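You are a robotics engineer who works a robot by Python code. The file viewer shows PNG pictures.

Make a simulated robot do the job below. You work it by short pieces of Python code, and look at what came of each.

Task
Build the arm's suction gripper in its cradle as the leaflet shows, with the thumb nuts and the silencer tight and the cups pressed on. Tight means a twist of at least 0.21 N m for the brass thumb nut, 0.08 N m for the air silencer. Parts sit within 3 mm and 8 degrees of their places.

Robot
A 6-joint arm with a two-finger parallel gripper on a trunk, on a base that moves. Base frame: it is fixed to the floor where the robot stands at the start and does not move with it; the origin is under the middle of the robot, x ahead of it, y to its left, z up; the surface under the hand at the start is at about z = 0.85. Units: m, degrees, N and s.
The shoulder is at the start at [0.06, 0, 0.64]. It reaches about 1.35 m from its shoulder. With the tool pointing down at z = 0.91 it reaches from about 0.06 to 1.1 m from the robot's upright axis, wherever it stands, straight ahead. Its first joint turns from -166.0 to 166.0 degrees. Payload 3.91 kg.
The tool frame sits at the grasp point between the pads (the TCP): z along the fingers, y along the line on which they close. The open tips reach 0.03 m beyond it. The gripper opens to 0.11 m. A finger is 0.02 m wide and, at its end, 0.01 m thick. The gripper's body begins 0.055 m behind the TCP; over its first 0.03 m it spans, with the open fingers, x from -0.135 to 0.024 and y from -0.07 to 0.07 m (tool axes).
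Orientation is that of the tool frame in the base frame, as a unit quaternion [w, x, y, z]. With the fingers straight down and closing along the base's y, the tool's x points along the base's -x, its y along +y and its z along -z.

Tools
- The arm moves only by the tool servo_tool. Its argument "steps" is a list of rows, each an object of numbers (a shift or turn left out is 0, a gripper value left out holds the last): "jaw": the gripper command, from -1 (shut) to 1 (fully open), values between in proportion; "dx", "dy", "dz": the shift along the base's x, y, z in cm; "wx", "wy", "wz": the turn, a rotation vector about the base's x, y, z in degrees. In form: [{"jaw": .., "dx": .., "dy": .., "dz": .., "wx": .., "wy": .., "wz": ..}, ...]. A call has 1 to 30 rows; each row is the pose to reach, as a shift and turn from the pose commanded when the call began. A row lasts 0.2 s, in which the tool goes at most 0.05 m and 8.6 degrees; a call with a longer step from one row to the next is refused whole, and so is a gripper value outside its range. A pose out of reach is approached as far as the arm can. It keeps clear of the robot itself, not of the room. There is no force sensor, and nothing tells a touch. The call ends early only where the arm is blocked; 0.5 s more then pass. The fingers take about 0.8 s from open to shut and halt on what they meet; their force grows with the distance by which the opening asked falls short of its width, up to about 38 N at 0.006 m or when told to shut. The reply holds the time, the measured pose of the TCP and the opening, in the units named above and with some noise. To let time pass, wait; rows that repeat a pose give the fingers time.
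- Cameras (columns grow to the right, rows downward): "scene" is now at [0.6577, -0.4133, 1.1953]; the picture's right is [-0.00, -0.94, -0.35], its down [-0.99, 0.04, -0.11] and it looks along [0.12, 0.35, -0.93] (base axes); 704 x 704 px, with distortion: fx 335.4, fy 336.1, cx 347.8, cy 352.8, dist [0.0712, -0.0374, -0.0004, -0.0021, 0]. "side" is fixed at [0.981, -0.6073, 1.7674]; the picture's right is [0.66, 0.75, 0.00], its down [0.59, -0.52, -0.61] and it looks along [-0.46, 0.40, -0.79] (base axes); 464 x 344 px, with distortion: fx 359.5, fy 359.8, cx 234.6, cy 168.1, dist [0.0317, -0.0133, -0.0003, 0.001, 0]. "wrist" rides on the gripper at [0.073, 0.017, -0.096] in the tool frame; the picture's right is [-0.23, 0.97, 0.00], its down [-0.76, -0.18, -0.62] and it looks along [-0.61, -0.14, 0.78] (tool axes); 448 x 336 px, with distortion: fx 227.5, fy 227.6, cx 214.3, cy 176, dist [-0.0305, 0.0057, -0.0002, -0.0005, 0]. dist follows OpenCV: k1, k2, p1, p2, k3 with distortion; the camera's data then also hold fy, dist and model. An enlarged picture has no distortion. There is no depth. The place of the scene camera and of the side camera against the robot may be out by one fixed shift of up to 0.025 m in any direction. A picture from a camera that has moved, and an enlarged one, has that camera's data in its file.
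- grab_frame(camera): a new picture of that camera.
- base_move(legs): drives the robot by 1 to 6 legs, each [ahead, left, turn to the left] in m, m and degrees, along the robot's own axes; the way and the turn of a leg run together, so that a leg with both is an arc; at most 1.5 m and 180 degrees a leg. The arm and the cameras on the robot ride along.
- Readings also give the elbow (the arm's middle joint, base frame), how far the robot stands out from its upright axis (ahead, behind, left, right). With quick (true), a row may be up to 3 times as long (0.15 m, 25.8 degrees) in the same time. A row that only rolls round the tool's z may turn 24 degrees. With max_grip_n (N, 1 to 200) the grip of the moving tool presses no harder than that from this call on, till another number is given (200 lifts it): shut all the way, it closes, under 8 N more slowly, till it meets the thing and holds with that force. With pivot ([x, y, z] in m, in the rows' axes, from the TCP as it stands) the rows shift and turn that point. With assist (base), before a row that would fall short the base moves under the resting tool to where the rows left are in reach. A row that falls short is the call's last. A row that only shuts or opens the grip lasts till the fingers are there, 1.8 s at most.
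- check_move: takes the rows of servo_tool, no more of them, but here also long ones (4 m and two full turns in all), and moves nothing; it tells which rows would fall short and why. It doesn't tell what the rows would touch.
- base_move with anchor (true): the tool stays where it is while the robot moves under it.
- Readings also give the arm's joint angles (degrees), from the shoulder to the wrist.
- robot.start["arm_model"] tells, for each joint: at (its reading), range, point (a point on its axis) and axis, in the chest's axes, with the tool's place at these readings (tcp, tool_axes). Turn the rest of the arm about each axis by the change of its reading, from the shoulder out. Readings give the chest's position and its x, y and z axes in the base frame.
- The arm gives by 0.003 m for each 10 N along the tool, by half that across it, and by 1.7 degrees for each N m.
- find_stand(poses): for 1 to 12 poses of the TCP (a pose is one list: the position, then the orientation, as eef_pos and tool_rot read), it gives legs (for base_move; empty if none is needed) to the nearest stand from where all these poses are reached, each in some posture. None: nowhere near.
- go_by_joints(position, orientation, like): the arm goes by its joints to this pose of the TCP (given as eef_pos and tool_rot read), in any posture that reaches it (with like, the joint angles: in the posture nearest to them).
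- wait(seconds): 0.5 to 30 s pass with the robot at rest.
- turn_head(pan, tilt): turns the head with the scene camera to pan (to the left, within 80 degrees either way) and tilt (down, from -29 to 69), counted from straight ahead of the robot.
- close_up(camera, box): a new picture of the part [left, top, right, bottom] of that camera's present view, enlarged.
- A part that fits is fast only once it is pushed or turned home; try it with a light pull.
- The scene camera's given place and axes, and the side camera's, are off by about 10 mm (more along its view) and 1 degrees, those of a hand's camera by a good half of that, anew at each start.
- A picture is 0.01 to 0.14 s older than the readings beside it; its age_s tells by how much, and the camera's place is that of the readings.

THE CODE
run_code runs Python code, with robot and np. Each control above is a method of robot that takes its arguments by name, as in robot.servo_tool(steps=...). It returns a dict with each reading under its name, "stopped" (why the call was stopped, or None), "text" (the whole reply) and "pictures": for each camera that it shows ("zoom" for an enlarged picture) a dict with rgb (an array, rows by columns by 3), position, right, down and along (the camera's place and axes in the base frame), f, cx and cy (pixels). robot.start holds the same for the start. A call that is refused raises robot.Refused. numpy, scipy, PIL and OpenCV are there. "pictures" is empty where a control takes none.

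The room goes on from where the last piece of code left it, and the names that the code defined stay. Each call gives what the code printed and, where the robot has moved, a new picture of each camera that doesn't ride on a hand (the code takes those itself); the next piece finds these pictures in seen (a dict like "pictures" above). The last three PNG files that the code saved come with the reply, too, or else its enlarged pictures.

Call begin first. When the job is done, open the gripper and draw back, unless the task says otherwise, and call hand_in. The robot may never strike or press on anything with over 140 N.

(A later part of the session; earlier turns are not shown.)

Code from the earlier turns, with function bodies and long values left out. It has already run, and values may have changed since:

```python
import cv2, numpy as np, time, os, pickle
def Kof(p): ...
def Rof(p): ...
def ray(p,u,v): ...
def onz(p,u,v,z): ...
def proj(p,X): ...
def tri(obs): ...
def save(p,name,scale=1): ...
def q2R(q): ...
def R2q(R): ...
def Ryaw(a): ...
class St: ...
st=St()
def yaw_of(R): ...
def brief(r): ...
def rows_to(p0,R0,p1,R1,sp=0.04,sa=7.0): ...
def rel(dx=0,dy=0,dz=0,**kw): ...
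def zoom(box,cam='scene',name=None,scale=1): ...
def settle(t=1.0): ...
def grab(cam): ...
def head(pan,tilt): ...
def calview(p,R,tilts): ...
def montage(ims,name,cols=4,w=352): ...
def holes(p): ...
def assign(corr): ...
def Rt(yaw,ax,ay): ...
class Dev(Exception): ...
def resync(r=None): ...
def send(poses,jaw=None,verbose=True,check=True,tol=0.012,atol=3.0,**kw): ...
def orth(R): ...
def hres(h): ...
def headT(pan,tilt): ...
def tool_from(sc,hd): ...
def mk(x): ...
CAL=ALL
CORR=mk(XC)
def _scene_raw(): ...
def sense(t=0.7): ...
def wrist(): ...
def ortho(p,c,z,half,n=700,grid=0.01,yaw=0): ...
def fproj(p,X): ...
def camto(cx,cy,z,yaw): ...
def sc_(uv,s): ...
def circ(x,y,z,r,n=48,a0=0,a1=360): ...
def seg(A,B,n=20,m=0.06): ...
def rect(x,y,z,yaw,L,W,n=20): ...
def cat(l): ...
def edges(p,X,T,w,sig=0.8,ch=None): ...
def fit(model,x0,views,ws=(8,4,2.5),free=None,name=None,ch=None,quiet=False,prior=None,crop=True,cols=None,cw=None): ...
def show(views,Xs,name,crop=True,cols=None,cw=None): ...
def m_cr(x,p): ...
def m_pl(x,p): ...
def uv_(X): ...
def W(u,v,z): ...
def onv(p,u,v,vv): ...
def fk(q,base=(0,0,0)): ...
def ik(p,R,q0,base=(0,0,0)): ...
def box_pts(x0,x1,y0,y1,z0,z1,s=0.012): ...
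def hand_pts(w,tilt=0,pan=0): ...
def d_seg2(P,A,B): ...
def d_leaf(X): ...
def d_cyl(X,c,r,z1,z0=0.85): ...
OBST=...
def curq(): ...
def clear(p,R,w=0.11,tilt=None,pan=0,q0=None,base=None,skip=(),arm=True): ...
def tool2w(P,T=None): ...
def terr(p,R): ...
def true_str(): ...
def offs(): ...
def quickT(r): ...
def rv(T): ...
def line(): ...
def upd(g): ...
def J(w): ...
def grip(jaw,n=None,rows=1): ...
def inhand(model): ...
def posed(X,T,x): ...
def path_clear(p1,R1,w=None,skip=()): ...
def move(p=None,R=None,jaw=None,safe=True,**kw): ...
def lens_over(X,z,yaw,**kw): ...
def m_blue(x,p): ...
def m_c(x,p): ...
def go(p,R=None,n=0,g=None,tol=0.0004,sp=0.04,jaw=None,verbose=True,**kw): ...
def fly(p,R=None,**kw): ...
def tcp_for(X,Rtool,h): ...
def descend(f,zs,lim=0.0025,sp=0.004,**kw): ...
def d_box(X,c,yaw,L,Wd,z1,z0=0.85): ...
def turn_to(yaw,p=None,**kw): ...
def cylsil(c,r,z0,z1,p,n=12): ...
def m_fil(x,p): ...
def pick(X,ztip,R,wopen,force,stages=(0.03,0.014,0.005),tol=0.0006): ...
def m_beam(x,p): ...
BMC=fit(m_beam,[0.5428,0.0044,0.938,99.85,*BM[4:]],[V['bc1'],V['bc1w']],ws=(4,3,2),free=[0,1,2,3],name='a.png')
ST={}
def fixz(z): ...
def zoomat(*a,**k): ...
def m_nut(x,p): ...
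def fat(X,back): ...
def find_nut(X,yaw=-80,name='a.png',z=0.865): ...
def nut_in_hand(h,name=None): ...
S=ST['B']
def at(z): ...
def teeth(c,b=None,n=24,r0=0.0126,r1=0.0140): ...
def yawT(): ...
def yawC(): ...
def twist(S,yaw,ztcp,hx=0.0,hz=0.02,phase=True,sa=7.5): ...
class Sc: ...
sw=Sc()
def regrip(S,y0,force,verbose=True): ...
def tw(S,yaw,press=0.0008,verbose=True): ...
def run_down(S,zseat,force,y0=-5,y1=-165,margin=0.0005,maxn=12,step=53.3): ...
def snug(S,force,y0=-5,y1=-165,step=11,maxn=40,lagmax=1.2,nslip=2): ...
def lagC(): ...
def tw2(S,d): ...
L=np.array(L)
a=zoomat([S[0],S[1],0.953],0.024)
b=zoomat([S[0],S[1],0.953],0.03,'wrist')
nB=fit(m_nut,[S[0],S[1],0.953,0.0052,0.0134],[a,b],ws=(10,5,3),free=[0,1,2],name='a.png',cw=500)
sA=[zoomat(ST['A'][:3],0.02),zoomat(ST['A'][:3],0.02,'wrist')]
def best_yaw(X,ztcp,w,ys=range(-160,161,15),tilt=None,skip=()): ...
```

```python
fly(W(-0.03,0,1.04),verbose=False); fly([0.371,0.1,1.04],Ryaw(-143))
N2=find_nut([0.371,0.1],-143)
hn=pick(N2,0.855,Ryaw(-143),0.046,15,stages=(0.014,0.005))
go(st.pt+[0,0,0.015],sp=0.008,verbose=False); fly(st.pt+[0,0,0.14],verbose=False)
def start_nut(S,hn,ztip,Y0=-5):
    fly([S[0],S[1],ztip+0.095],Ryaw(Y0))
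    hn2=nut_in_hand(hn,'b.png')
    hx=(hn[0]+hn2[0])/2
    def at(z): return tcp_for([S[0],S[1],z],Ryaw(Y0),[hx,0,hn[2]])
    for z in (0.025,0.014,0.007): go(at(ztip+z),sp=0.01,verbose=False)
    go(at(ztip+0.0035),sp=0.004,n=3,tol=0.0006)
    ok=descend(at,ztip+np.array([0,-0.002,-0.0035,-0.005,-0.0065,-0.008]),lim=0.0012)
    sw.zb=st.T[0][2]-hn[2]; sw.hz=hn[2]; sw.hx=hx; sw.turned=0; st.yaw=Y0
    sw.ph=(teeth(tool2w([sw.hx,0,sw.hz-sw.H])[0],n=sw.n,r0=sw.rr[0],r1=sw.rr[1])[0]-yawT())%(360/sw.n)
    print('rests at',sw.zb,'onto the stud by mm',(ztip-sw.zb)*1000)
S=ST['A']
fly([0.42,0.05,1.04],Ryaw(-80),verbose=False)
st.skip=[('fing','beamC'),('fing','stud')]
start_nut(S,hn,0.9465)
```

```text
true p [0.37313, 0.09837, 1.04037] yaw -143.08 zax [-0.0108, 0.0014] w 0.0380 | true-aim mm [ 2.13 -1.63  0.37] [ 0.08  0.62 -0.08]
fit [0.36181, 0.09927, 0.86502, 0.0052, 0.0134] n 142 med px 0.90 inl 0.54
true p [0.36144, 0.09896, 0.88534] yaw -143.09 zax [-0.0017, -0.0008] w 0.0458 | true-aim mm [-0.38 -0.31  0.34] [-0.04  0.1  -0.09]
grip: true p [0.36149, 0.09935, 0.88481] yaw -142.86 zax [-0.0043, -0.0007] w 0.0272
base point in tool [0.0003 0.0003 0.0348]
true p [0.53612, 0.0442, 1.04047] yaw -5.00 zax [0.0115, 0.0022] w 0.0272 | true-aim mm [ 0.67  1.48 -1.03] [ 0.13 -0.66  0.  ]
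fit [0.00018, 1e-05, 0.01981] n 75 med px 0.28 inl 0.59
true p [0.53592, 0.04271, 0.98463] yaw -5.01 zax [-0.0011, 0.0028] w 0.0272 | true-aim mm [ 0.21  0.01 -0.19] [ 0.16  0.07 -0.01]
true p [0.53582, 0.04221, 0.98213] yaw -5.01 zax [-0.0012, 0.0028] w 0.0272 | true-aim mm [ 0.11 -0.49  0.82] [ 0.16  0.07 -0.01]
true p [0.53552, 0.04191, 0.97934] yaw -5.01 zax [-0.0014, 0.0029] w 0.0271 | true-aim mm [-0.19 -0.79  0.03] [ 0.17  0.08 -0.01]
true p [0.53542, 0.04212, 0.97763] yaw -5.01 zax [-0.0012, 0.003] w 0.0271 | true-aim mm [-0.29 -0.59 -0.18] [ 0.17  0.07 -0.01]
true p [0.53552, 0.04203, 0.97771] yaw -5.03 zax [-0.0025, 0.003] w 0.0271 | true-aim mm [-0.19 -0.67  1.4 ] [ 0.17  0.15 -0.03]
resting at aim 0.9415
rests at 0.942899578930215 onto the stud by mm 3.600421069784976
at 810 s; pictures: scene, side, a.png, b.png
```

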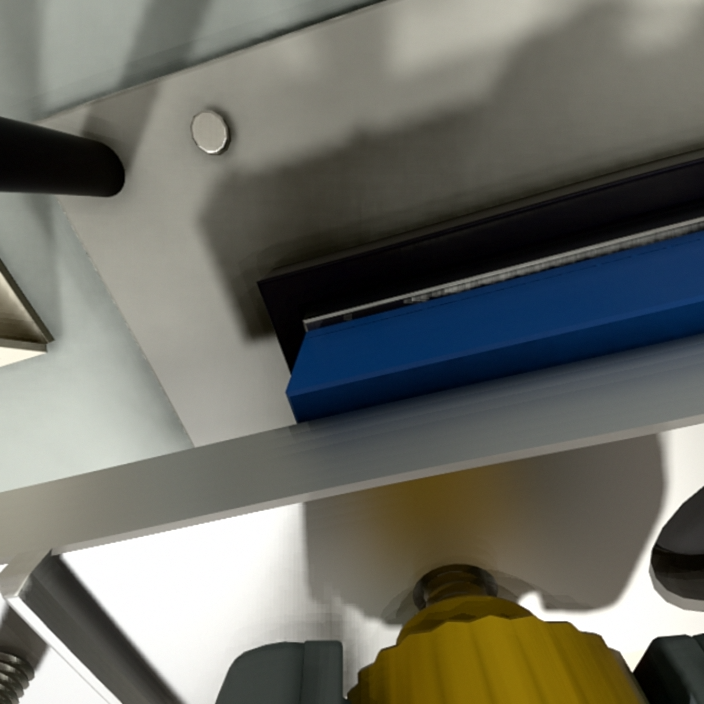

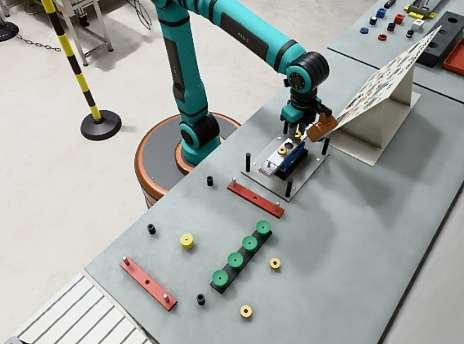

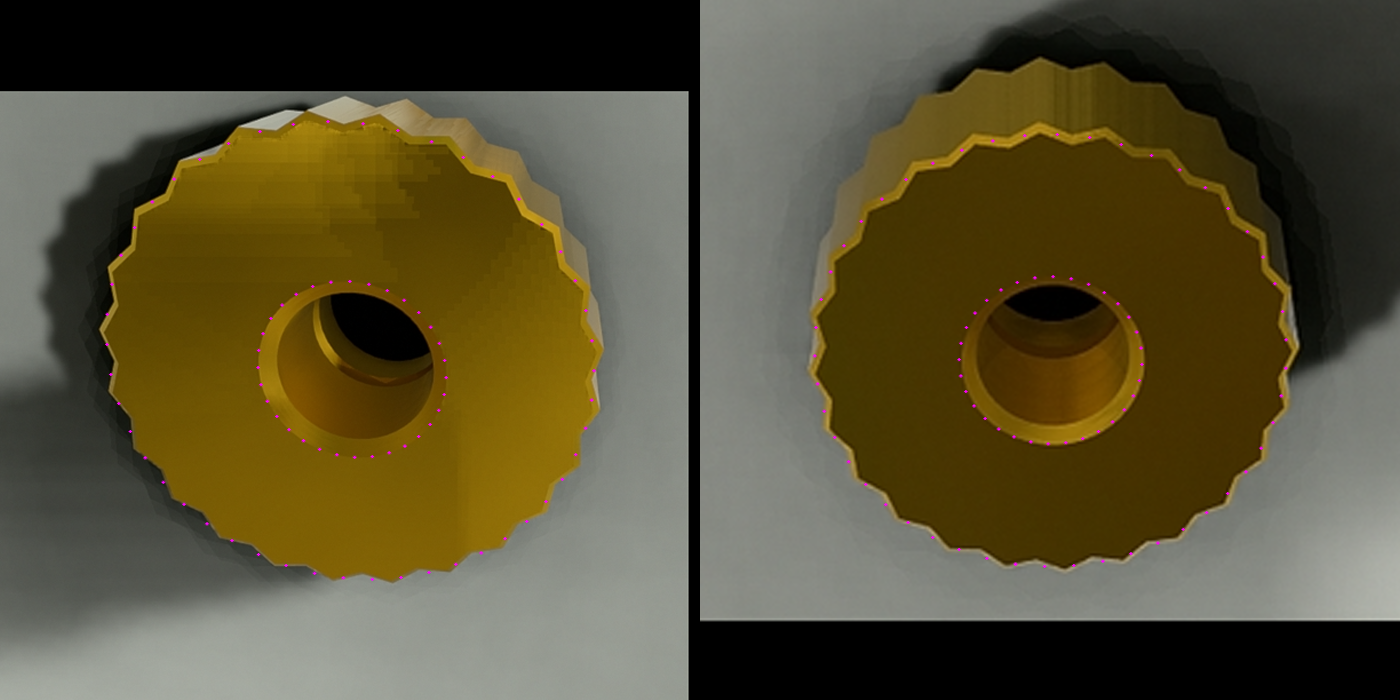

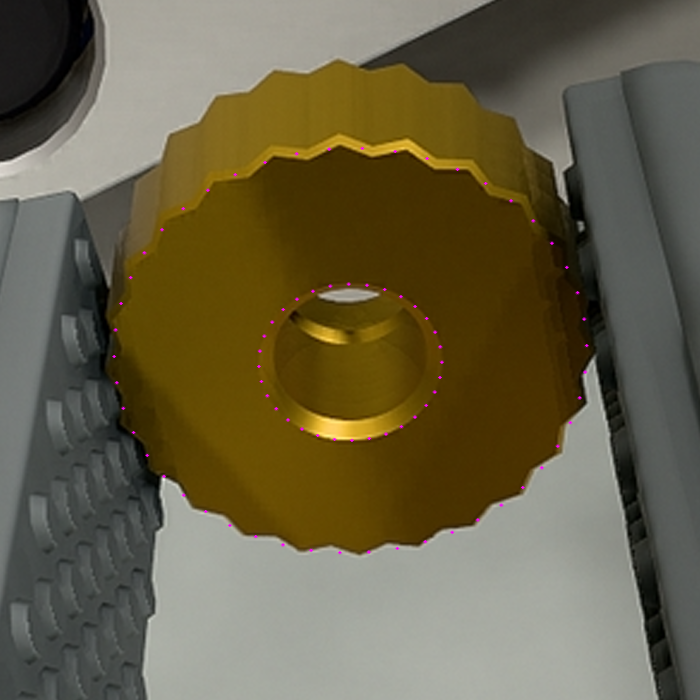

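```python
def run_down2(S,total,force,y0=-5,y1=-165,step=53.3,pitch=0.00125,z0=None):
    z0=sw.zb if z0 is None else z0
    while sw.turned<total-5:
        if st.yaw<=y1+5:
            zp=z0-sw.turned/360*pitch; print('stroke end: turned %.0f zb %.5f, by pitch %.5f'%(sw.turned,sw.zb,zp))
            if abs(sw.zb-zp)>0.0007: print('NOT following the thread'); return False
            sw.zb=(sw.zb+zp)/2
            regrip(S,y0,force,verbose=False)
        lag,slip=tw(S,max(y1,st.yaw-min(step,total-sw.turned)),verbose=False,press=0.001 if sw.turned<160 else 0.0005)
        if abs(slip)>2.5 or lag>0.6: print('slip %.1f lag %.2f at turned %.0f'%(slip,lag,sw.turned)); return True
    return True
def tighten(S,force,y0=-5,y1=-165,step=7,maxn=30,nslip=3):
    regrip(S,y0,force); c=0
    for k in range(maxn):
        if st.yaw-step<y1: regrip(S,y0,force)
        l0,l1,slip=tw2(S,step); c=c+1 if slip>0.6*step else 0
        if c>=nslip or l0>1.3: return True
    return False
st.skip+= [('fing','nutB')]
if run_down2(S,1390,15):
    sw.zb=0.9383; print(tighten(S,26))
save(wrist(),'b.png',1.5)
```

```text
stroke end: turned 158 zb 0.94214, by pitch 0.94235
stroke end: turned 317 zb 0.94164, by pitch 0.94180
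stroke end: turned 478 zb 0.94113, by pitch 0.94124
slip 3.3 lag -0.05 at turned 528
regrip h [ 0.49  0.14 34.54] w 0.0266 lag 0.34 ph 9.8
 yaw -12 lag 0.08 -> 0.08 slip 1.2 world 14.1 z 0.97286 xy [ 0.  -0.1] w 0.0266 turned 533.8
 yaw -19 lag 0.30 -> 0.31 slip 0.1 world 7.4 z 0.97287 xy [ 0. -0.] w 0.0266 turned 540.8
 yaw -26 lag 0.04 -> 0.04 slip 0.5 world 0.6 z 0.97277 xy [0.1 0. ] w 0.0266 turned 547.3
 yaw -33 lag 0.30 -> 0.26 slip -0.6 world 8.2 z 0.97278 xy [-0.5  0. ] w 0.0266 turned 554.9
 yaw -40 lag 0.20 -> 0.11 slip 0.3 world 1.4 z 0.97278 xy [-0.5  0.1] w 0.0266 turned 561.5
 yaw -47 lag 0.33 -> 0.27 slip -0.2 world 9.4 z 0.97277 xy [-0.1  0.2] w 0.0266 turned 568.7
 yaw -54 lag 0.43 -> 0.44 slip -0.1 world 2.4 z 0.97272 xy [-0.2  0.2] w 0.0266 turned 575.9
 yaw -61 lag 0.20 -> 0.24 slip 0.0 world 10.3 z 0.97269 xy [-0.3  0.3] w 0.0266 turned 582.8
 yaw -68 lag 0.26 -> 0.19 slip -0.9 world 2.3 z 0.97262 xy [-0.3  0.5] w 0.0263 turned 590.7
 yaw -75 lag 0.38 -> 0.36 slip 0.2 world 10.6 z 0.97257 xy [-0.2  0.5] w 0.0263 turned 597.6
 yaw -82 lag 0.12 -> 0.06 slip -0.1 world 3.2 z 0.97251 xy [-0.4  0.4] w 0.0263 turned 604.7
 yaw -89 lag 0.28 -> 0.23 slip 8.5 world 4.9 z 0.97254 xy [-0.6  0.4] w 0.0263 turned 603.2
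 yaw -96 lag 0.23 -> 0.13 slip 9.4 world 7.2 z 0.97253 xy [-0.4  0.5] w 0.0263 turned 600.7
 yaw -103 lag 0.41 -> 0.35 slip -2.0 world 13.4 z 0.97247 xy [-0.3  0.3] w 0.0263 turned 609.8
 yaw -110 lag 0.34 -> 0.22 slip -2.6 world 3.7 z 0.97241 xy [-0.1  0.3] w 0.0263 turned 619.4
 yaw -117 lag 0.39 -> 0.38 slip 11.9 world 8.7 z 0.97247 xy [-0.2  0.4] w 0.0263 turned 614.5
 yaw -124 lag 0.13 -> 0.05 slip 9.8 world 11.2 z 0.97249 xy [-0.6  0.3] w 0.0263 turned 611.7
 yaw -131 lag 0.26 -> 0.21 slip 11.1 world 0.5 z 0.97254 xy [-0.3  0.4] w 0.0263 turned 607.5
True
at 889 s; pictures: scene, side, b.png
```

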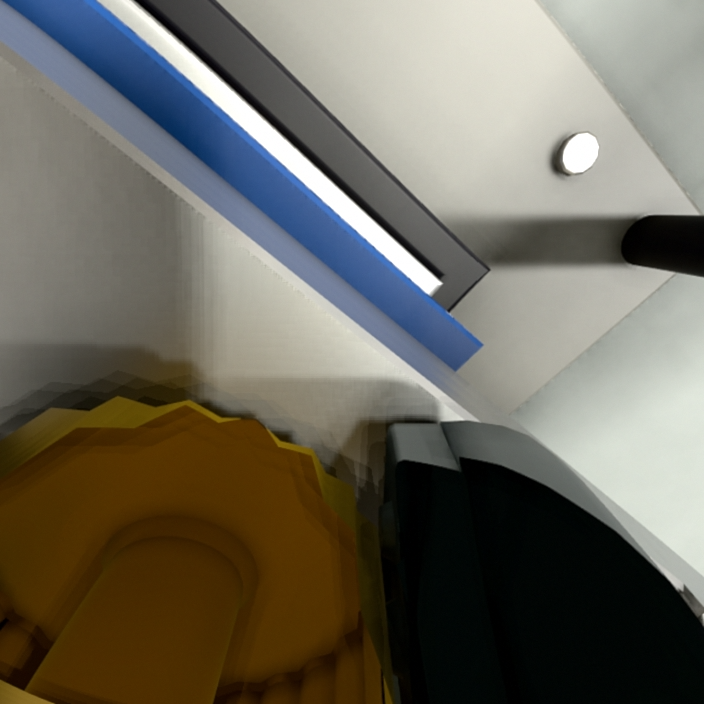

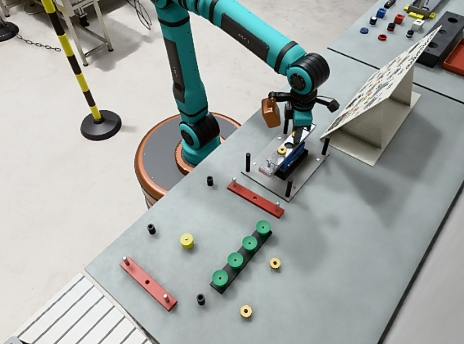

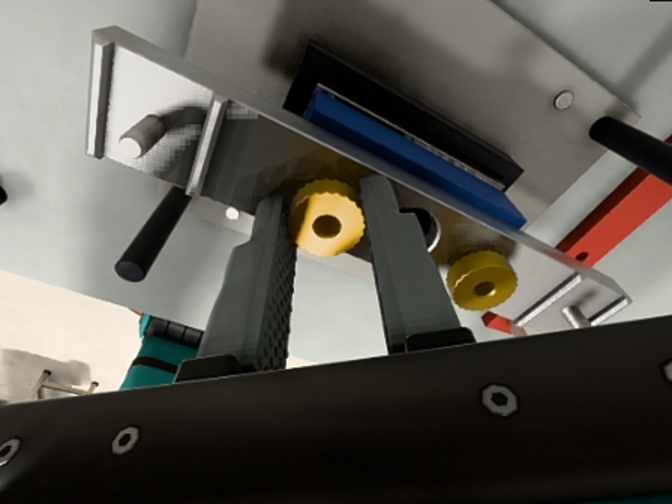

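```python
b=zoomat([S[0],S[1],0.9556],0.03,'wrist')
x_=fit(m_nut,[st.T[0][0],st.T[0][1],0.9556,0.0052,0.0134],[b],ws=(10,5,3),free=[2],name='a.png',cw=400)
def run_down2(S,total,force,y0=-5,y1=-165,step=80,pitch=0.00125,z0=None):
    z0=sw.zb if z0 is None else z0
    while sw.turned<total-5:
        if st.yaw<=y1+5:
            zp=z0-sw.turned/360*pitch; print('stroke end: turned %.0f zb %.5f, by pitch %.5f'%(sw.turned,sw.zb,zp))
            if abs(sw.zb-zp)>0.0007: print('NOT following the thread'); return False
            sw.zb=(sw.zb+zp)/2
            regrip(S,y0,force,verbose=False)
        t0=sw.turned; d=min(step,total-sw.turned,st.yaw-y1)
        lag,slip=tw(S,st.yaw-d,verbose=False,press=0.001 if sw.turned<160 else 0.0005); sw.turned=t0+d
        if abs(slip)>2.5 or lag>0.5: print('  note: slip %.1f lag %.2f at turned %.0f'%(slip,lag,sw.turned))
    return True
sw.turned=657; sw.zb=0.9406; regrip(S,-5,15)
print(run_down2(S,1390,15,z0=0.9429), sw.zb)
```

```text
fit [0.53479, 0.04272, 0.95594, 0.0052, 0.0134] n 73 med px 0.57 inl 0.75
regrip h [-0.47  0.02 36.05] w 0.0267 lag -0.04 ph 12.9
stroke end: turned 817 zb 0.93994, by pitch 0.94006
stroke end: turned 977 zb 0.93940, by pitch 0.93951
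stroke end: turned 1137 zb 0.93896, by pitch 0.93895
stroke end: turned 1297 zb 0.93841, by pitch 0.93840
True 0.93818790476108
at 958 s; pictures: scene, side, a.png
```

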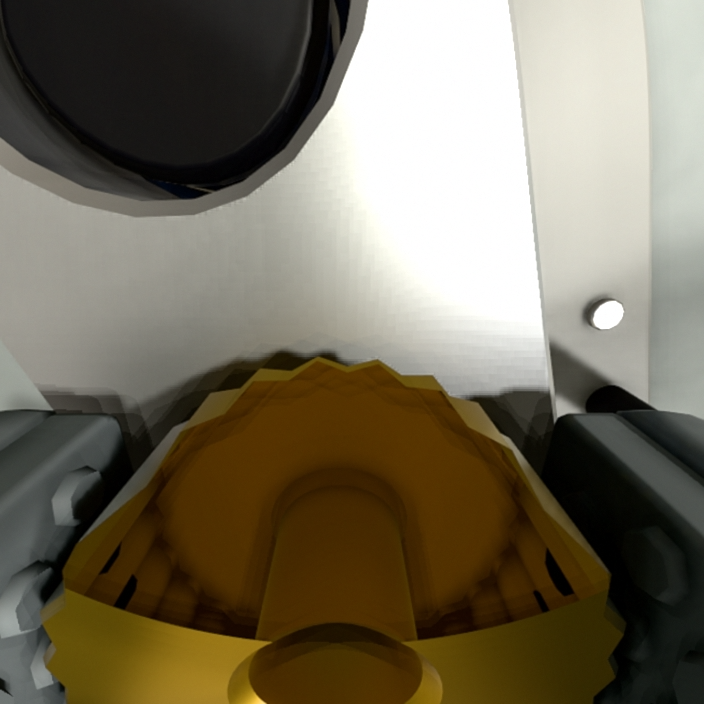

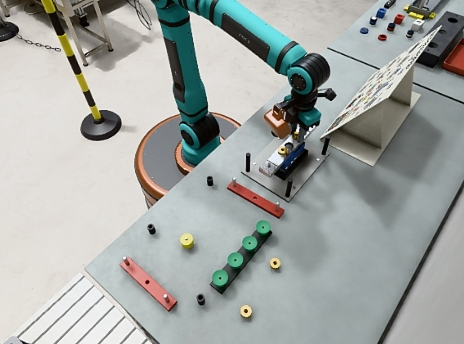

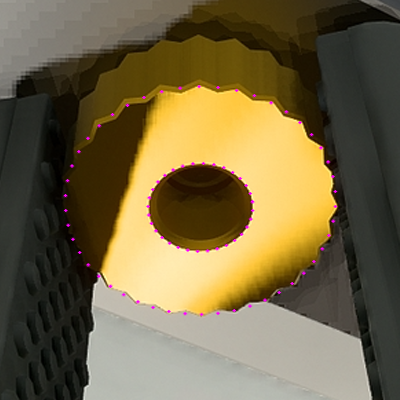

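```python
sw.zb=0.9382; print(tighten(S,26))
save(wrist(),'b.png',1.5)
```

```text
regrip h [-0.23 -0.08 35.31] w 0.0268 lag 0.10 ph 2.2
 yaw -12 lag 0.03 -> -0.00 slip 0.2 world 5.3 z 0.97342 xy [-0.   0.2] w 0.0268 turned 1396.8
 yaw -19 lag 0.29 -> 0.30 slip -0.1 world 13.4 z 0.97343 xy [0.  0.2] w 0.0268 turned 1404.0
 yaw -26 lag 0.05 -> 0.04 slip -0.1 world 6.1 z 0.97344 xy [-0.   0.3] w 0.0268 turned 1411.1
 yaw -33 lag 0.27 -> 0.26 slip -0.1 world 14.2 z 0.97335 xy [0.1 0.3] w 0.0268 turned 1418.1
 yaw -40 lag 0.17 -> 0.16 slip 0.1 world 7.2 z 0.97334 xy [-0.1  0.2] w 0.0268 turned 1425.0
 yaw -47 lag 0.39 -> 0.36 slip 0.1 world 0.5 z 0.97334 xy [0.1 0.4] w 0.0268 turned 1431.9
 yaw -54 lag 0.12 -> 0.09 slip 0.1 world 8.4 z 0.97345 xy [0.2 0.2] w 0.0268 turned 1438.8
 yaw -61 lag 0.45 -> 0.38 slip 0.0 world 1.7 z 0.97332 xy [0.2 0.1] w 0.0268 turned 1445.8
 yaw -68 lag 0.30 -> 0.22 slip 0.3 world 9.8 z 0.97327 xy [0.1 0.4] w 0.0268 turned 1452.6
 yaw -75 lag 0.64 -> 0.39 slip 0.6 world 3.5 z 0.97334 xy [0.2 0.5] w 0.0268 turned 1459.0
 yaw -82 lag 0.31 -> 0.26 slip 4.6 world 1.0 z 0.97357 xy [0.4 0.2] w 0.0266 turned 1461.4
 yaw -89 lag 0.41 -> 0.28 slip 6.1 world 0.2 z 0.97379 xy [0.4 0.3] w 0.0266 turned 1462.2
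 yaw -96 lag 0.42 -> 0.28 slip 1.2 world 9.4 z 0.97377 xy [0.4 0. ] w 0.0266 turned 1468.0
 yaw -103 lag 0.48 -> 0.30 slip 0.8 world 3.1 z 0.97382 xy [ 0.4 -0.2] w 0.0266 turned 1474.3
 yaw -110 lag 0.54 -> 0.35 slip 0.3 world 11.5 z 0.97379 xy [ 0.3 -0.1] w 0.0266 turned 1481.0
 yaw -117 lag 0.65 -> 0.44 slip 0.9 world 5.4 z 0.97376 xy [0.4 0. ] w 0.0266 turned 1487.1
 yaw -124 lag 0.81 -> 0.57 slip 0.9 world 14.4 z 0.97384 xy [ 0.5 -0.1] w 0.0266 turned 1493.3
 yaw -131 lag 0.91 -> 0.67 slip 1.0 world 8.6 z 0.97384 xy [ 0.4 -0. ] w 0.0266 turned 1499.2
 yaw -138 lag 0.63 -> 0.41 slip 2.0 world 3.3 z 0.97388 xy [ 0.6 -0.1] w 0.0265 turned 1504.2
 yaw -145 lag 0.30 -> 0.27 slip 7.2 world 3.4 z 0.97408 xy [0.5 0.2] w 0.0271 turned 1504.0
 yaw -152 lag 0.28 -> 0.24 slip 5.7 world 2.1 z 0.97440 xy [ 0.4 -0.1] w 0.0271 turned 1505.2
 yaw -159 lag 0.20 -> 0.19 slip -1.2 world 8.9 z 0.97466 xy [0.3 0.1] w 0.0264 turned 1513.5
regrip h [-0.08 -0.15 34.75] w 0.0264 lag -0.12 ph 8.8
 yaw -12 lag 0.72 -> 0.57 slip 6.4 world 3.7 z 0.97291 xy [-0.1  0.1] w 0.0266 turned 1514.1
 yaw -19 lag 0.89 -> 0.65 slip 4.8 world 1.6 z 0.97291 xy [ 0.6 -0.2] w 0.0267 turned 1516.3
 yaw -26 lag 0.43 -> 0.36 slip 7.1 world 1.5 z 0.97288 xy [ 0.5 -0.1] w 0.0274 turned 1516.1
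True
at 1003 s; pictures: scene, side, b.png
```

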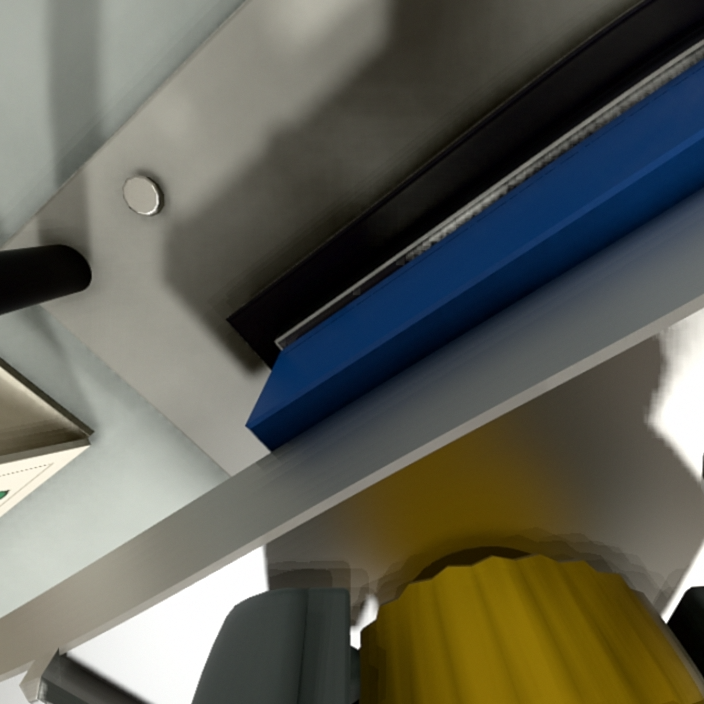

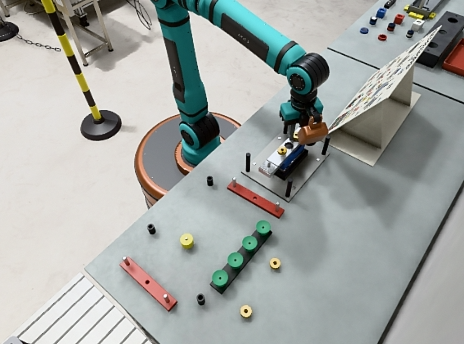

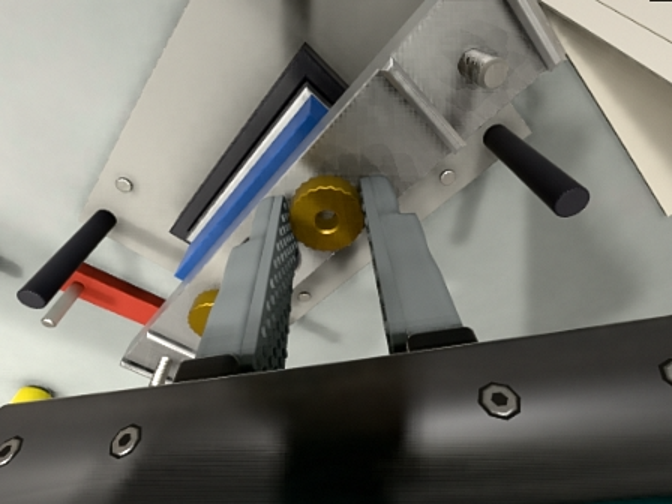

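```python
print(tighten(S,33,step=6,maxn=12,nslip=2))
st.last=robot.servo_tool(steps=[{'jaw':J(sw.open)}]*2)
go([S[0],S[1],1.0],sp=0.01,g=0,verbose=False)
S=np.array([nB[0],nB[1],0]); go([S[0],S[1],1.0],Ryaw(-5),verbose=False); st.yaw=-5
go([S[0],S[1],0.985],sp=0.008,verbose=False); sw.turned=1505
print(tighten(S,33,step=6,maxn=12,nslip=2))
st.last=robot.servo_tool(steps=[{'jaw':J(sw.open)}]*2)
go([S[0],S[1],1.0],sp=0.01,g=0,verbose=False)
go(W(0,0,1.06),Ryaw(-80)); save(wrist(),'b.png',1.5)
```

```text
regrip h [ 0.1   0.04 35.2 ] w 0.0269 lag 0.31 ph 6.6
 yaw -11 lag 0.32 -> 0.23 slip 6.5 world 2.2 z 0.97342 xy [-0.2  0. ] w 0.0264 turned 1515.6
 yaw -17 lag 0.73 -> 0.46 slip 4.5 world 0.9 z 0.97341 xy [ 0.7 -0.1] w 0.0263 turned 1517.1
True
regrip h [ 0.28  0.03 34.52] w 0.0268 lag 0.08 ph 7.0
 yaw -11 lag 1.03 -> 0.83 slip 5.2 world 1.6 z 0.97279 xy [ 0.8 -0.3] w 0.0269 turned 1505.8
 yaw -17 lag 0.36 -> 0.31 slip 5.7 world 0.8 z 0.97279 xy [ 0.6 -0.2] w 0.0269 turned 1506.1
True
true p [0.5425, 0.00455, 1.06041] yaw -80.26 zax [-0.0027, -0.0027] w 0.0379 | true-aim mm [ 0.87 -0.36  0.41] [-0.16  0.15 -0.26]
at 1030 s; pictures: scene, side, b.png
```

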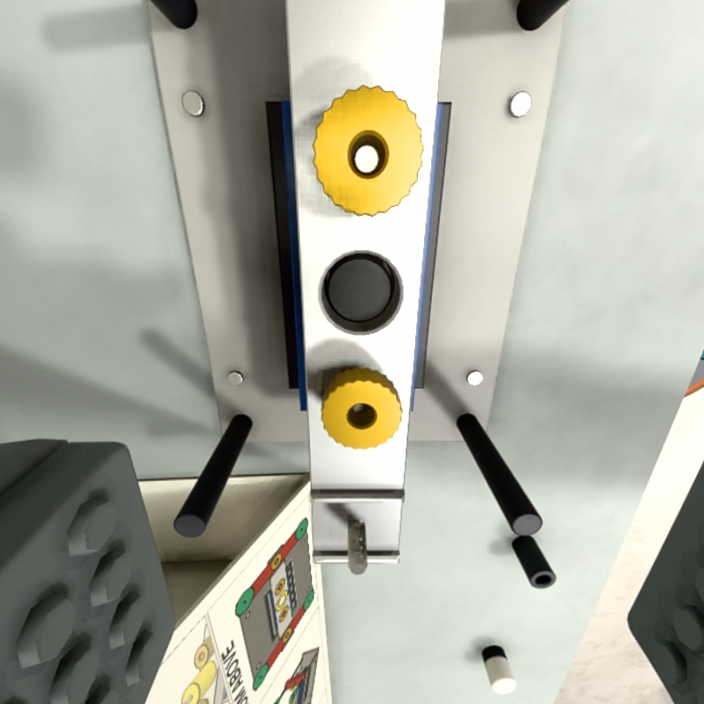

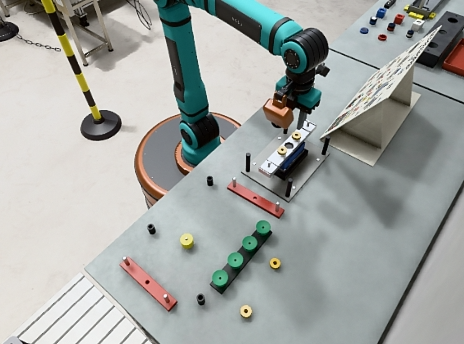

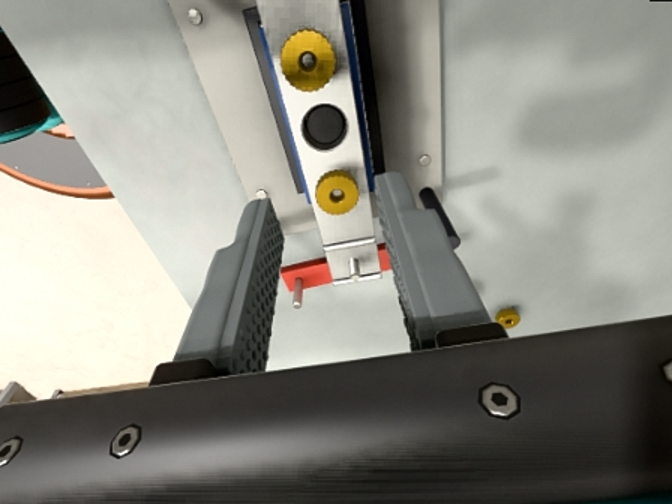

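```python
OBST['nutA']=lambda X:d_cyl(X,ST['A'],0.014,0.9535,0.94)
st.skip=[]
def look_circle(X0,r,views=None,name=None,free=(0,1,2,3),half=0.02,ws=(14,7,3,2),cw=350):
    vs=(views or [])+[zoomat(X0,half),zoomat(X0,half,'wrist')]
    return fit(m_c,[*X0,r],vs,ws=ws,free=free,name=name,cw=cw)
BMC=fit(m_beam,BMC,[st.sc,st.wr],ws=(4,3,2),free=[0,1,3])
dv=np.array([np.cos(np.radians(BMC[3])),np.sin(np.radians(BMC[3])),0]); c0=np.array([BMC[0],BMC[1],0.9575])
print(onz(st.sc,358,567,0.9575),uv_(onz(st.sc,358,567,0.9575)))
fly(c0+dv*0.085+[0,0,0.085],Ryaw(-80)); ST['C']=look_circle(c0+dv*0.1045,0.003,name='a.png')
fly(c0-dv*0.1045+[0,0,0.085],Ryaw(-80)); ST['D']=look_circle(c0-dv*0.1045,0.003,name='b.png')
fly([0.5777,-0.1649,1.0],Ryaw(13.5),jaw=J(0.05)); wz=wrist()
def m_red(x,p): return cat([rect(x[0],x[1],x[2]-0.0003,x[3],x[4],x[5]),circ(x[0],x[1],x[2],x[6],24)])
R1=fit(m_red,[0.5777,-0.1649,0.862,13.5,0.18,0.03,0.0052],[st.sc,wz,CORR(CAL[2]),CORR(CAL[8]),CORR(CAL[9])],ws=(6,4,2),name='c.png')
```

```text
fit [0.54243, 0.00525, 0.93811, 99.61403, 0.0395, 0.0141, 0.00509, 0.03802] n 230 med px 0.49 inl 0.75
[0.5247 0.1073 0.9575] [0.0011 0.1037 0.9575]
true p [0.52859, 0.08614, 1.04209] yaw -80.25 zax [-0.0025, -0.003] w 0.0379 | true-aim mm [ 0.35 -2.91 -0.41] [-0.17  0.14 -0.25]
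fit [0.52484, 0.10778, 0.9581, 0.00297] n 96 med px 0.39 inl 0.89
true p [0.56213, -0.09777, 1.04605] yaw -80.19 zax [-0.0037, -0.0057] w 0.0379 | true-aim mm [2.24 0.02 3.55] [-0.32  0.21 -0.19]
fit [0.55982, -0.09716, 0.95843, 0.00307] n 83 med px 0.50 inl 0.73
true p [0.57771, -0.16409, 1.00058] yaw 13.35 zax [0.0031, 0.006] w 0.0501 | true-aim mm [0.01 0.81 0.58] [ 0.34 -0.17 -0.15]
fit [0.5777, -0.16493, 0.86207, 13.85152, 0.18375, 0.0299, 0.00484] n 476 med px 0.21 inl 0.95
at 1038 s; pictures: scene, side, a.png, b.png, c.png
```

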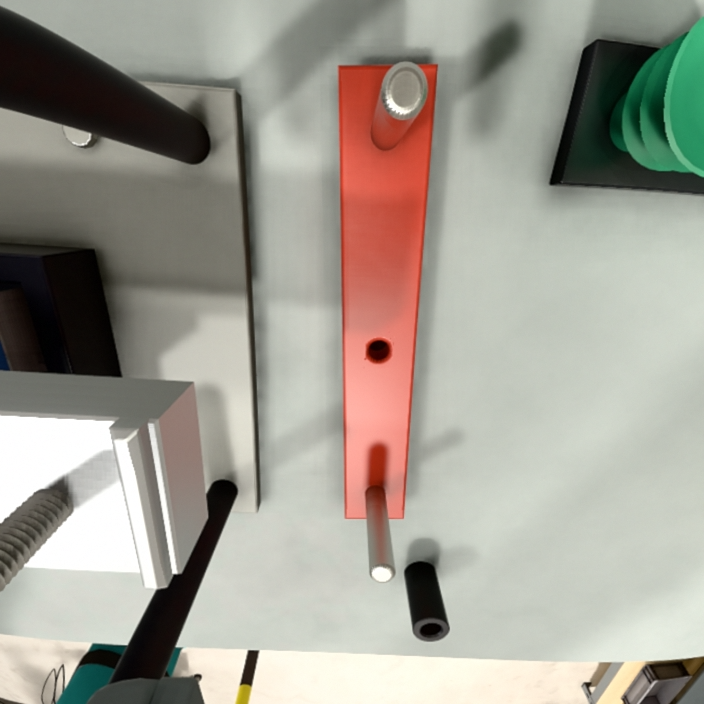

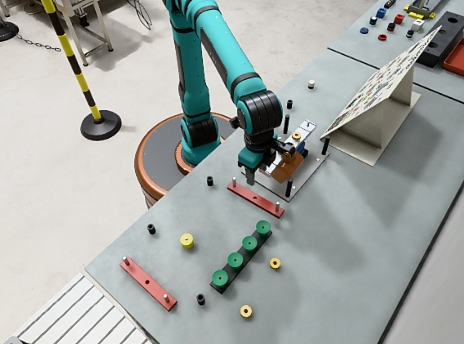

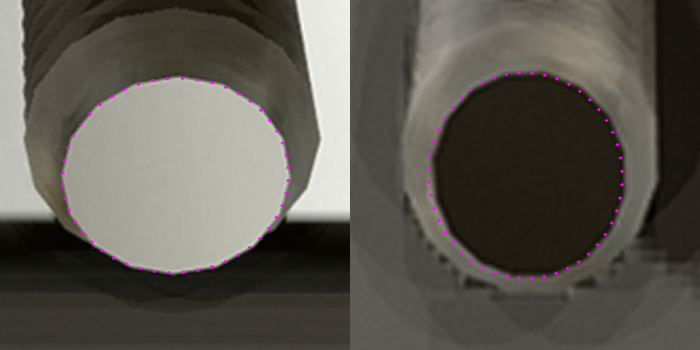

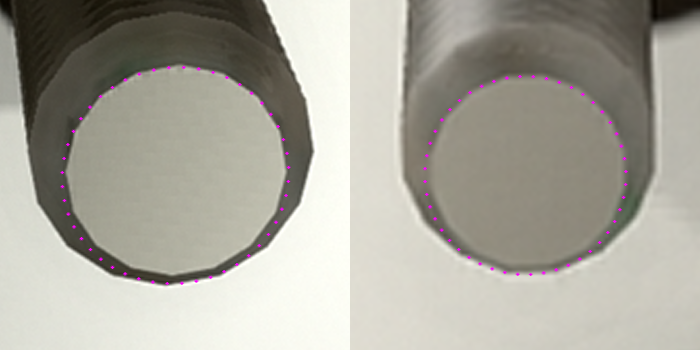

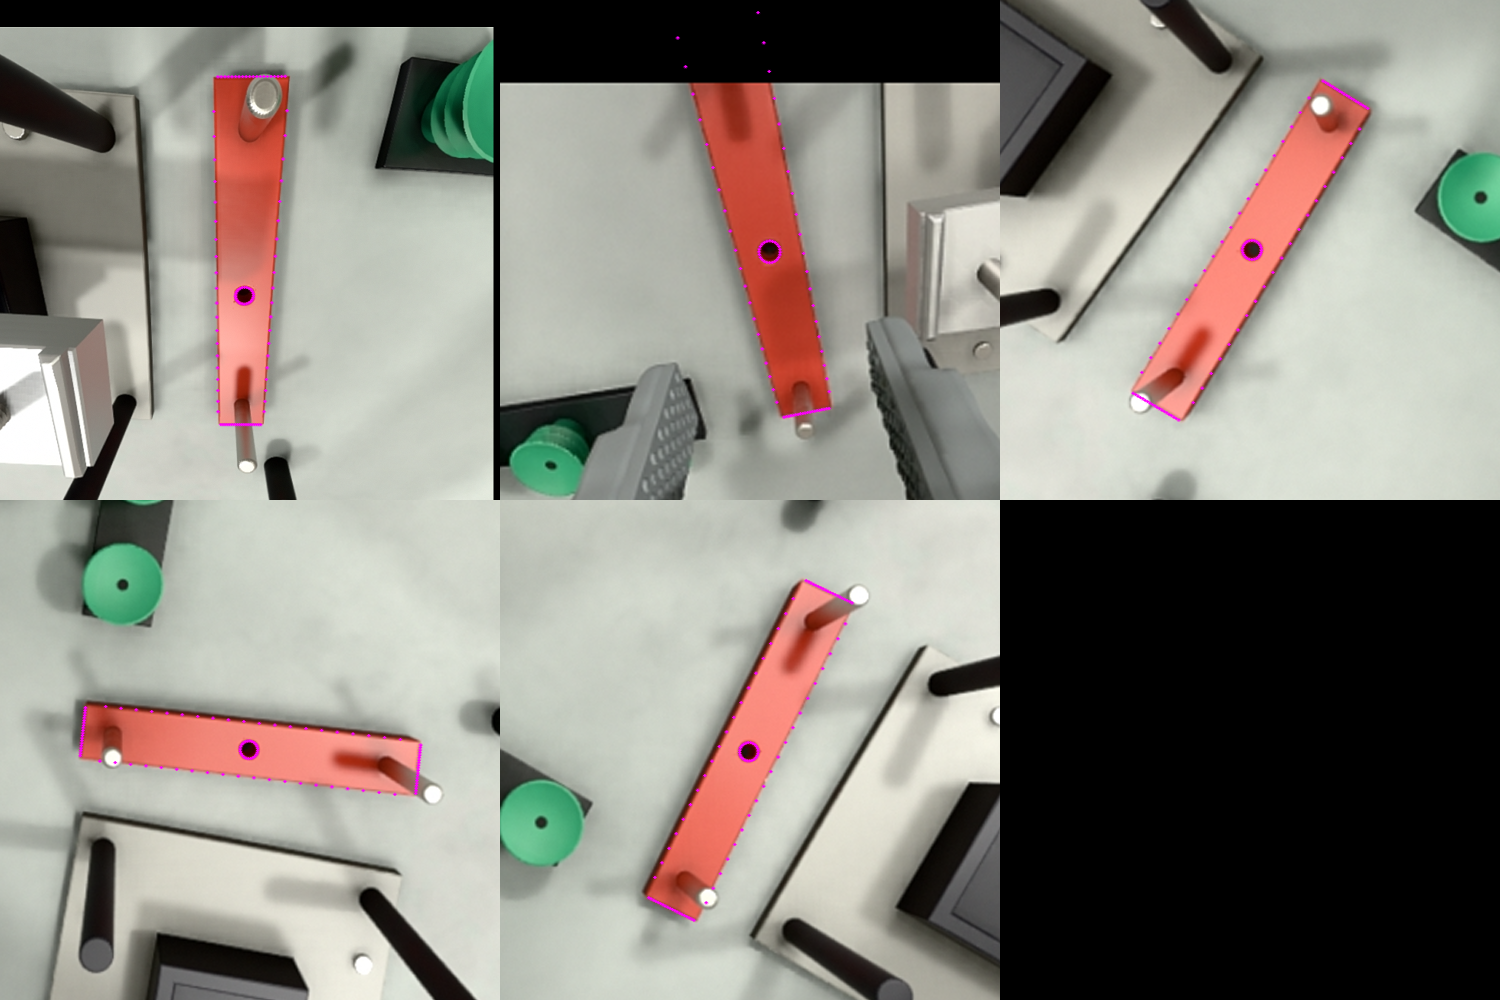

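```python
OBST['stud']=lambda X:np.min([d_cyl(X,ST[k],0.004,0.9585) for k in 'CD'],0)
OBST['beamC']=lambda X:d_box(X,BMC,BMC[3],0.25,0.04,0.9415,0.922)
d1=np.array([np.cos(np.radians(R1[3])),np.sin(np.radians(R1[3]))])
for off in (0.04,0.046,0.05):
    G=R1[:2]+d1*off; print(off,clear([G[0],G[1],0.8865],Ryaw(R1[3]),0.046,skip=[('fing','table'),('fing','red1'),('upper','table')])[0])
head(0,12)
G=R1[:2]+d1*0.048; print(clear([G[0],G[1],0.8865],Ryaw(R1[3]),0.046,skip=[('fing','table'),('fing','red1'),('upper','table')])[0])
st.skip=[('fing','red1')]
go([G[0],G[1],0.95],Ryaw(R1[3]),jaw=J(0.046),sp=0.02); go([G[0],G[1],0.91],sp=0.01)
sd=robot.grab_frame(camera='side')['pictures']['side']; u,v=proj(sd,[G[0],G[1],0.97])[0]; zoom([u-50,v-40,u+50,v+35],'side','a.png',2)
```

```text
0.04 [(0.0, 'body', 'beamC'), (0.0035, 'body', 'post1'), (0.0093, 'body', 'stud'), (0.0132, 'fing', 'beamC')]
0.046 [(0.0, 'body', 'beamC'), (0.0035, 'body', 'post1'), (0.0126, 'fing', 'cups'), (0.0152, 'body', 'stud')]
0.05 [(0.003, 'body', 'beamC'), (0.0035, 'body', 'post1'), (0.0127, 'fing', 'cups'), (0.0192, 'body', 'stud')]
[(0.001, 'body', 'beamC'), (0.0035, 'body', 'post1'), (0.0128, 'fing', 'cups'), (0.0172, 'body', 'stud')]
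true p [0.62458, -0.15336, 0.95018] yaw 13.83 zax [0.0017, 0.0069] w 0.0460 | true-aim mm [0.28 0.07 0.18] [ 0.39 -0.1  -0.02]
true p [0.62518, -0.15426, 0.9099] yaw 13.83 zax [0.0015, 0.0069] w 0.0460 | true-aim mm [ 0.88 -0.82 -0.1 ] [ 0.4  -0.09 -0.03]
at 1043 s; pictures: scene, side, a.png
```

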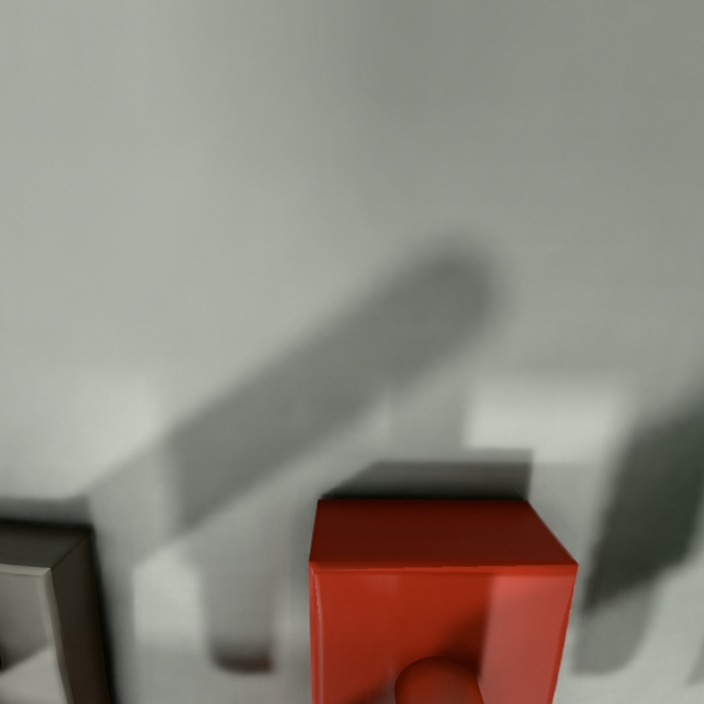

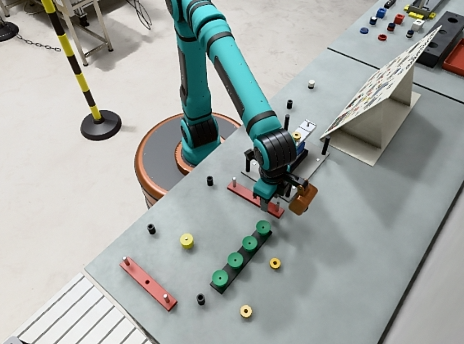

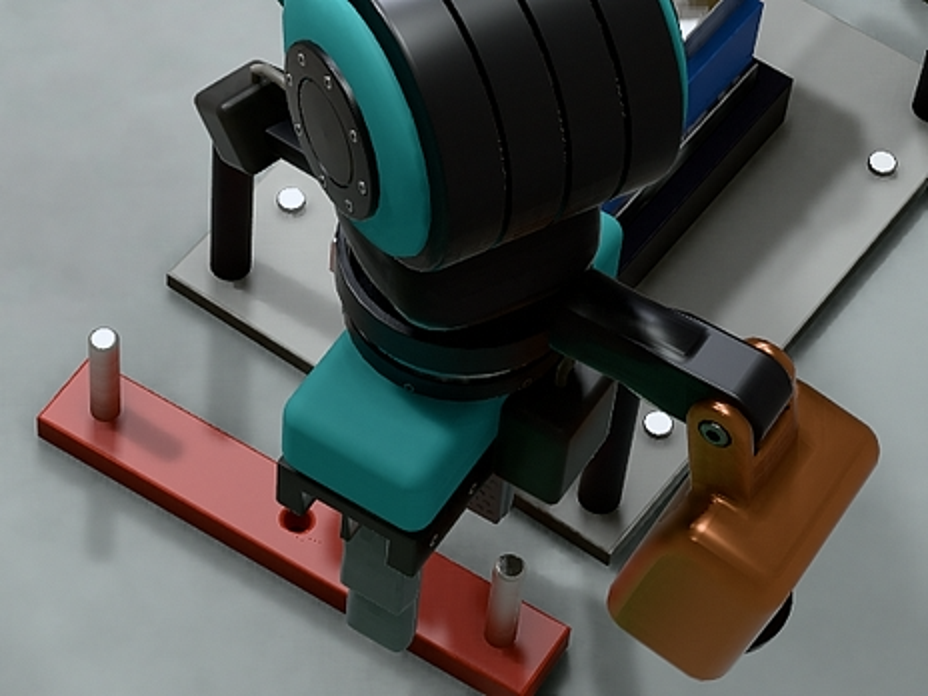

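```python
G=R1[:2]+d1*0.050; st.minc=0.001
go([G[0],G[1],0.90],sp=0.005)
descend(lambda z:np.array([G[0],G[1],z]),[0.895,0.891,0.888,0.8865],lim=0.0016)
grip(-1,200); Tg=st.T; hr=Tg[1].T@(np.array([R1[0],R1[1],0.85])-Tg[0]); print(hr)
go(st.pt+[0,0,0.012],sp=0.004,g=0); wz=wrist()
m_rh=inhand(lambda x:posed(*m_red(np.array([0,0,0,0,*R1[4:]]),None),x))
hb=fit(m_rh,[hr[0],0,hr[2]-0.012,0,0,0],[wz],ws=(6,3,2),name='b.png')
st.minc=0.006
```

```text
true p [0.62718, -0.15355, 0.89995] yaw 13.83 zax [0.0028, -0.0011] w 0.0460 | true-aim mm [ 0.94 -0.59 -0.05] [-0.07 -0.16 -0.02]
true p [0.62648, -0.15305, 0.89525] yaw 13.83 zax [0.0028, -0.0011] w 0.0460 | true-aim mm [ 0.24 -0.09  0.25] [-0.06 -0.16 -0.02]
true p [0.62518, -0.15305, 0.89105] yaw 13.83 zax [0.0028, -0.0011] w 0.0460 | true-aim mm [-1.06 -0.09  0.05] [-0.06 -0.16 -0.02]
true p [0.62568, -0.15305, 0.88765] yaw 13.83 zax [0.0028, -0.0011] w 0.0460 | true-aim mm [-0.56 -0.09 -0.35] [-0.07 -0.16 -0.02]
true p [0.62538, -0.15275, 0.88645] yaw 13.83 zax [0.0028, -0.0011] w 0.0460 | true-aim mm [-0.86  0.21 -0.05] [-0.07 -0.16 -0.02]
grip: true p [0.62528, -0.15366, 0.88636] yaw 13.84 zax [0.0038, -0.0006] w 0.0293
[0.049  0.0005 0.0362]
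true p [0.62578, -0.15276, 0.89799] yaw 13.84 zax [0.0045, 0.0002] w 0.0293 | true-aim mm [-0.46  0.19 -0.51] [ 0.01 -0.26 -0.01]
fit [0.04839, 3e-05, 0.02501, -0.03919, 0.3674, -0.0567] n 62 med px 0.21 inl 0.82
at 1052 s; pictures: scene, side, b.png
```

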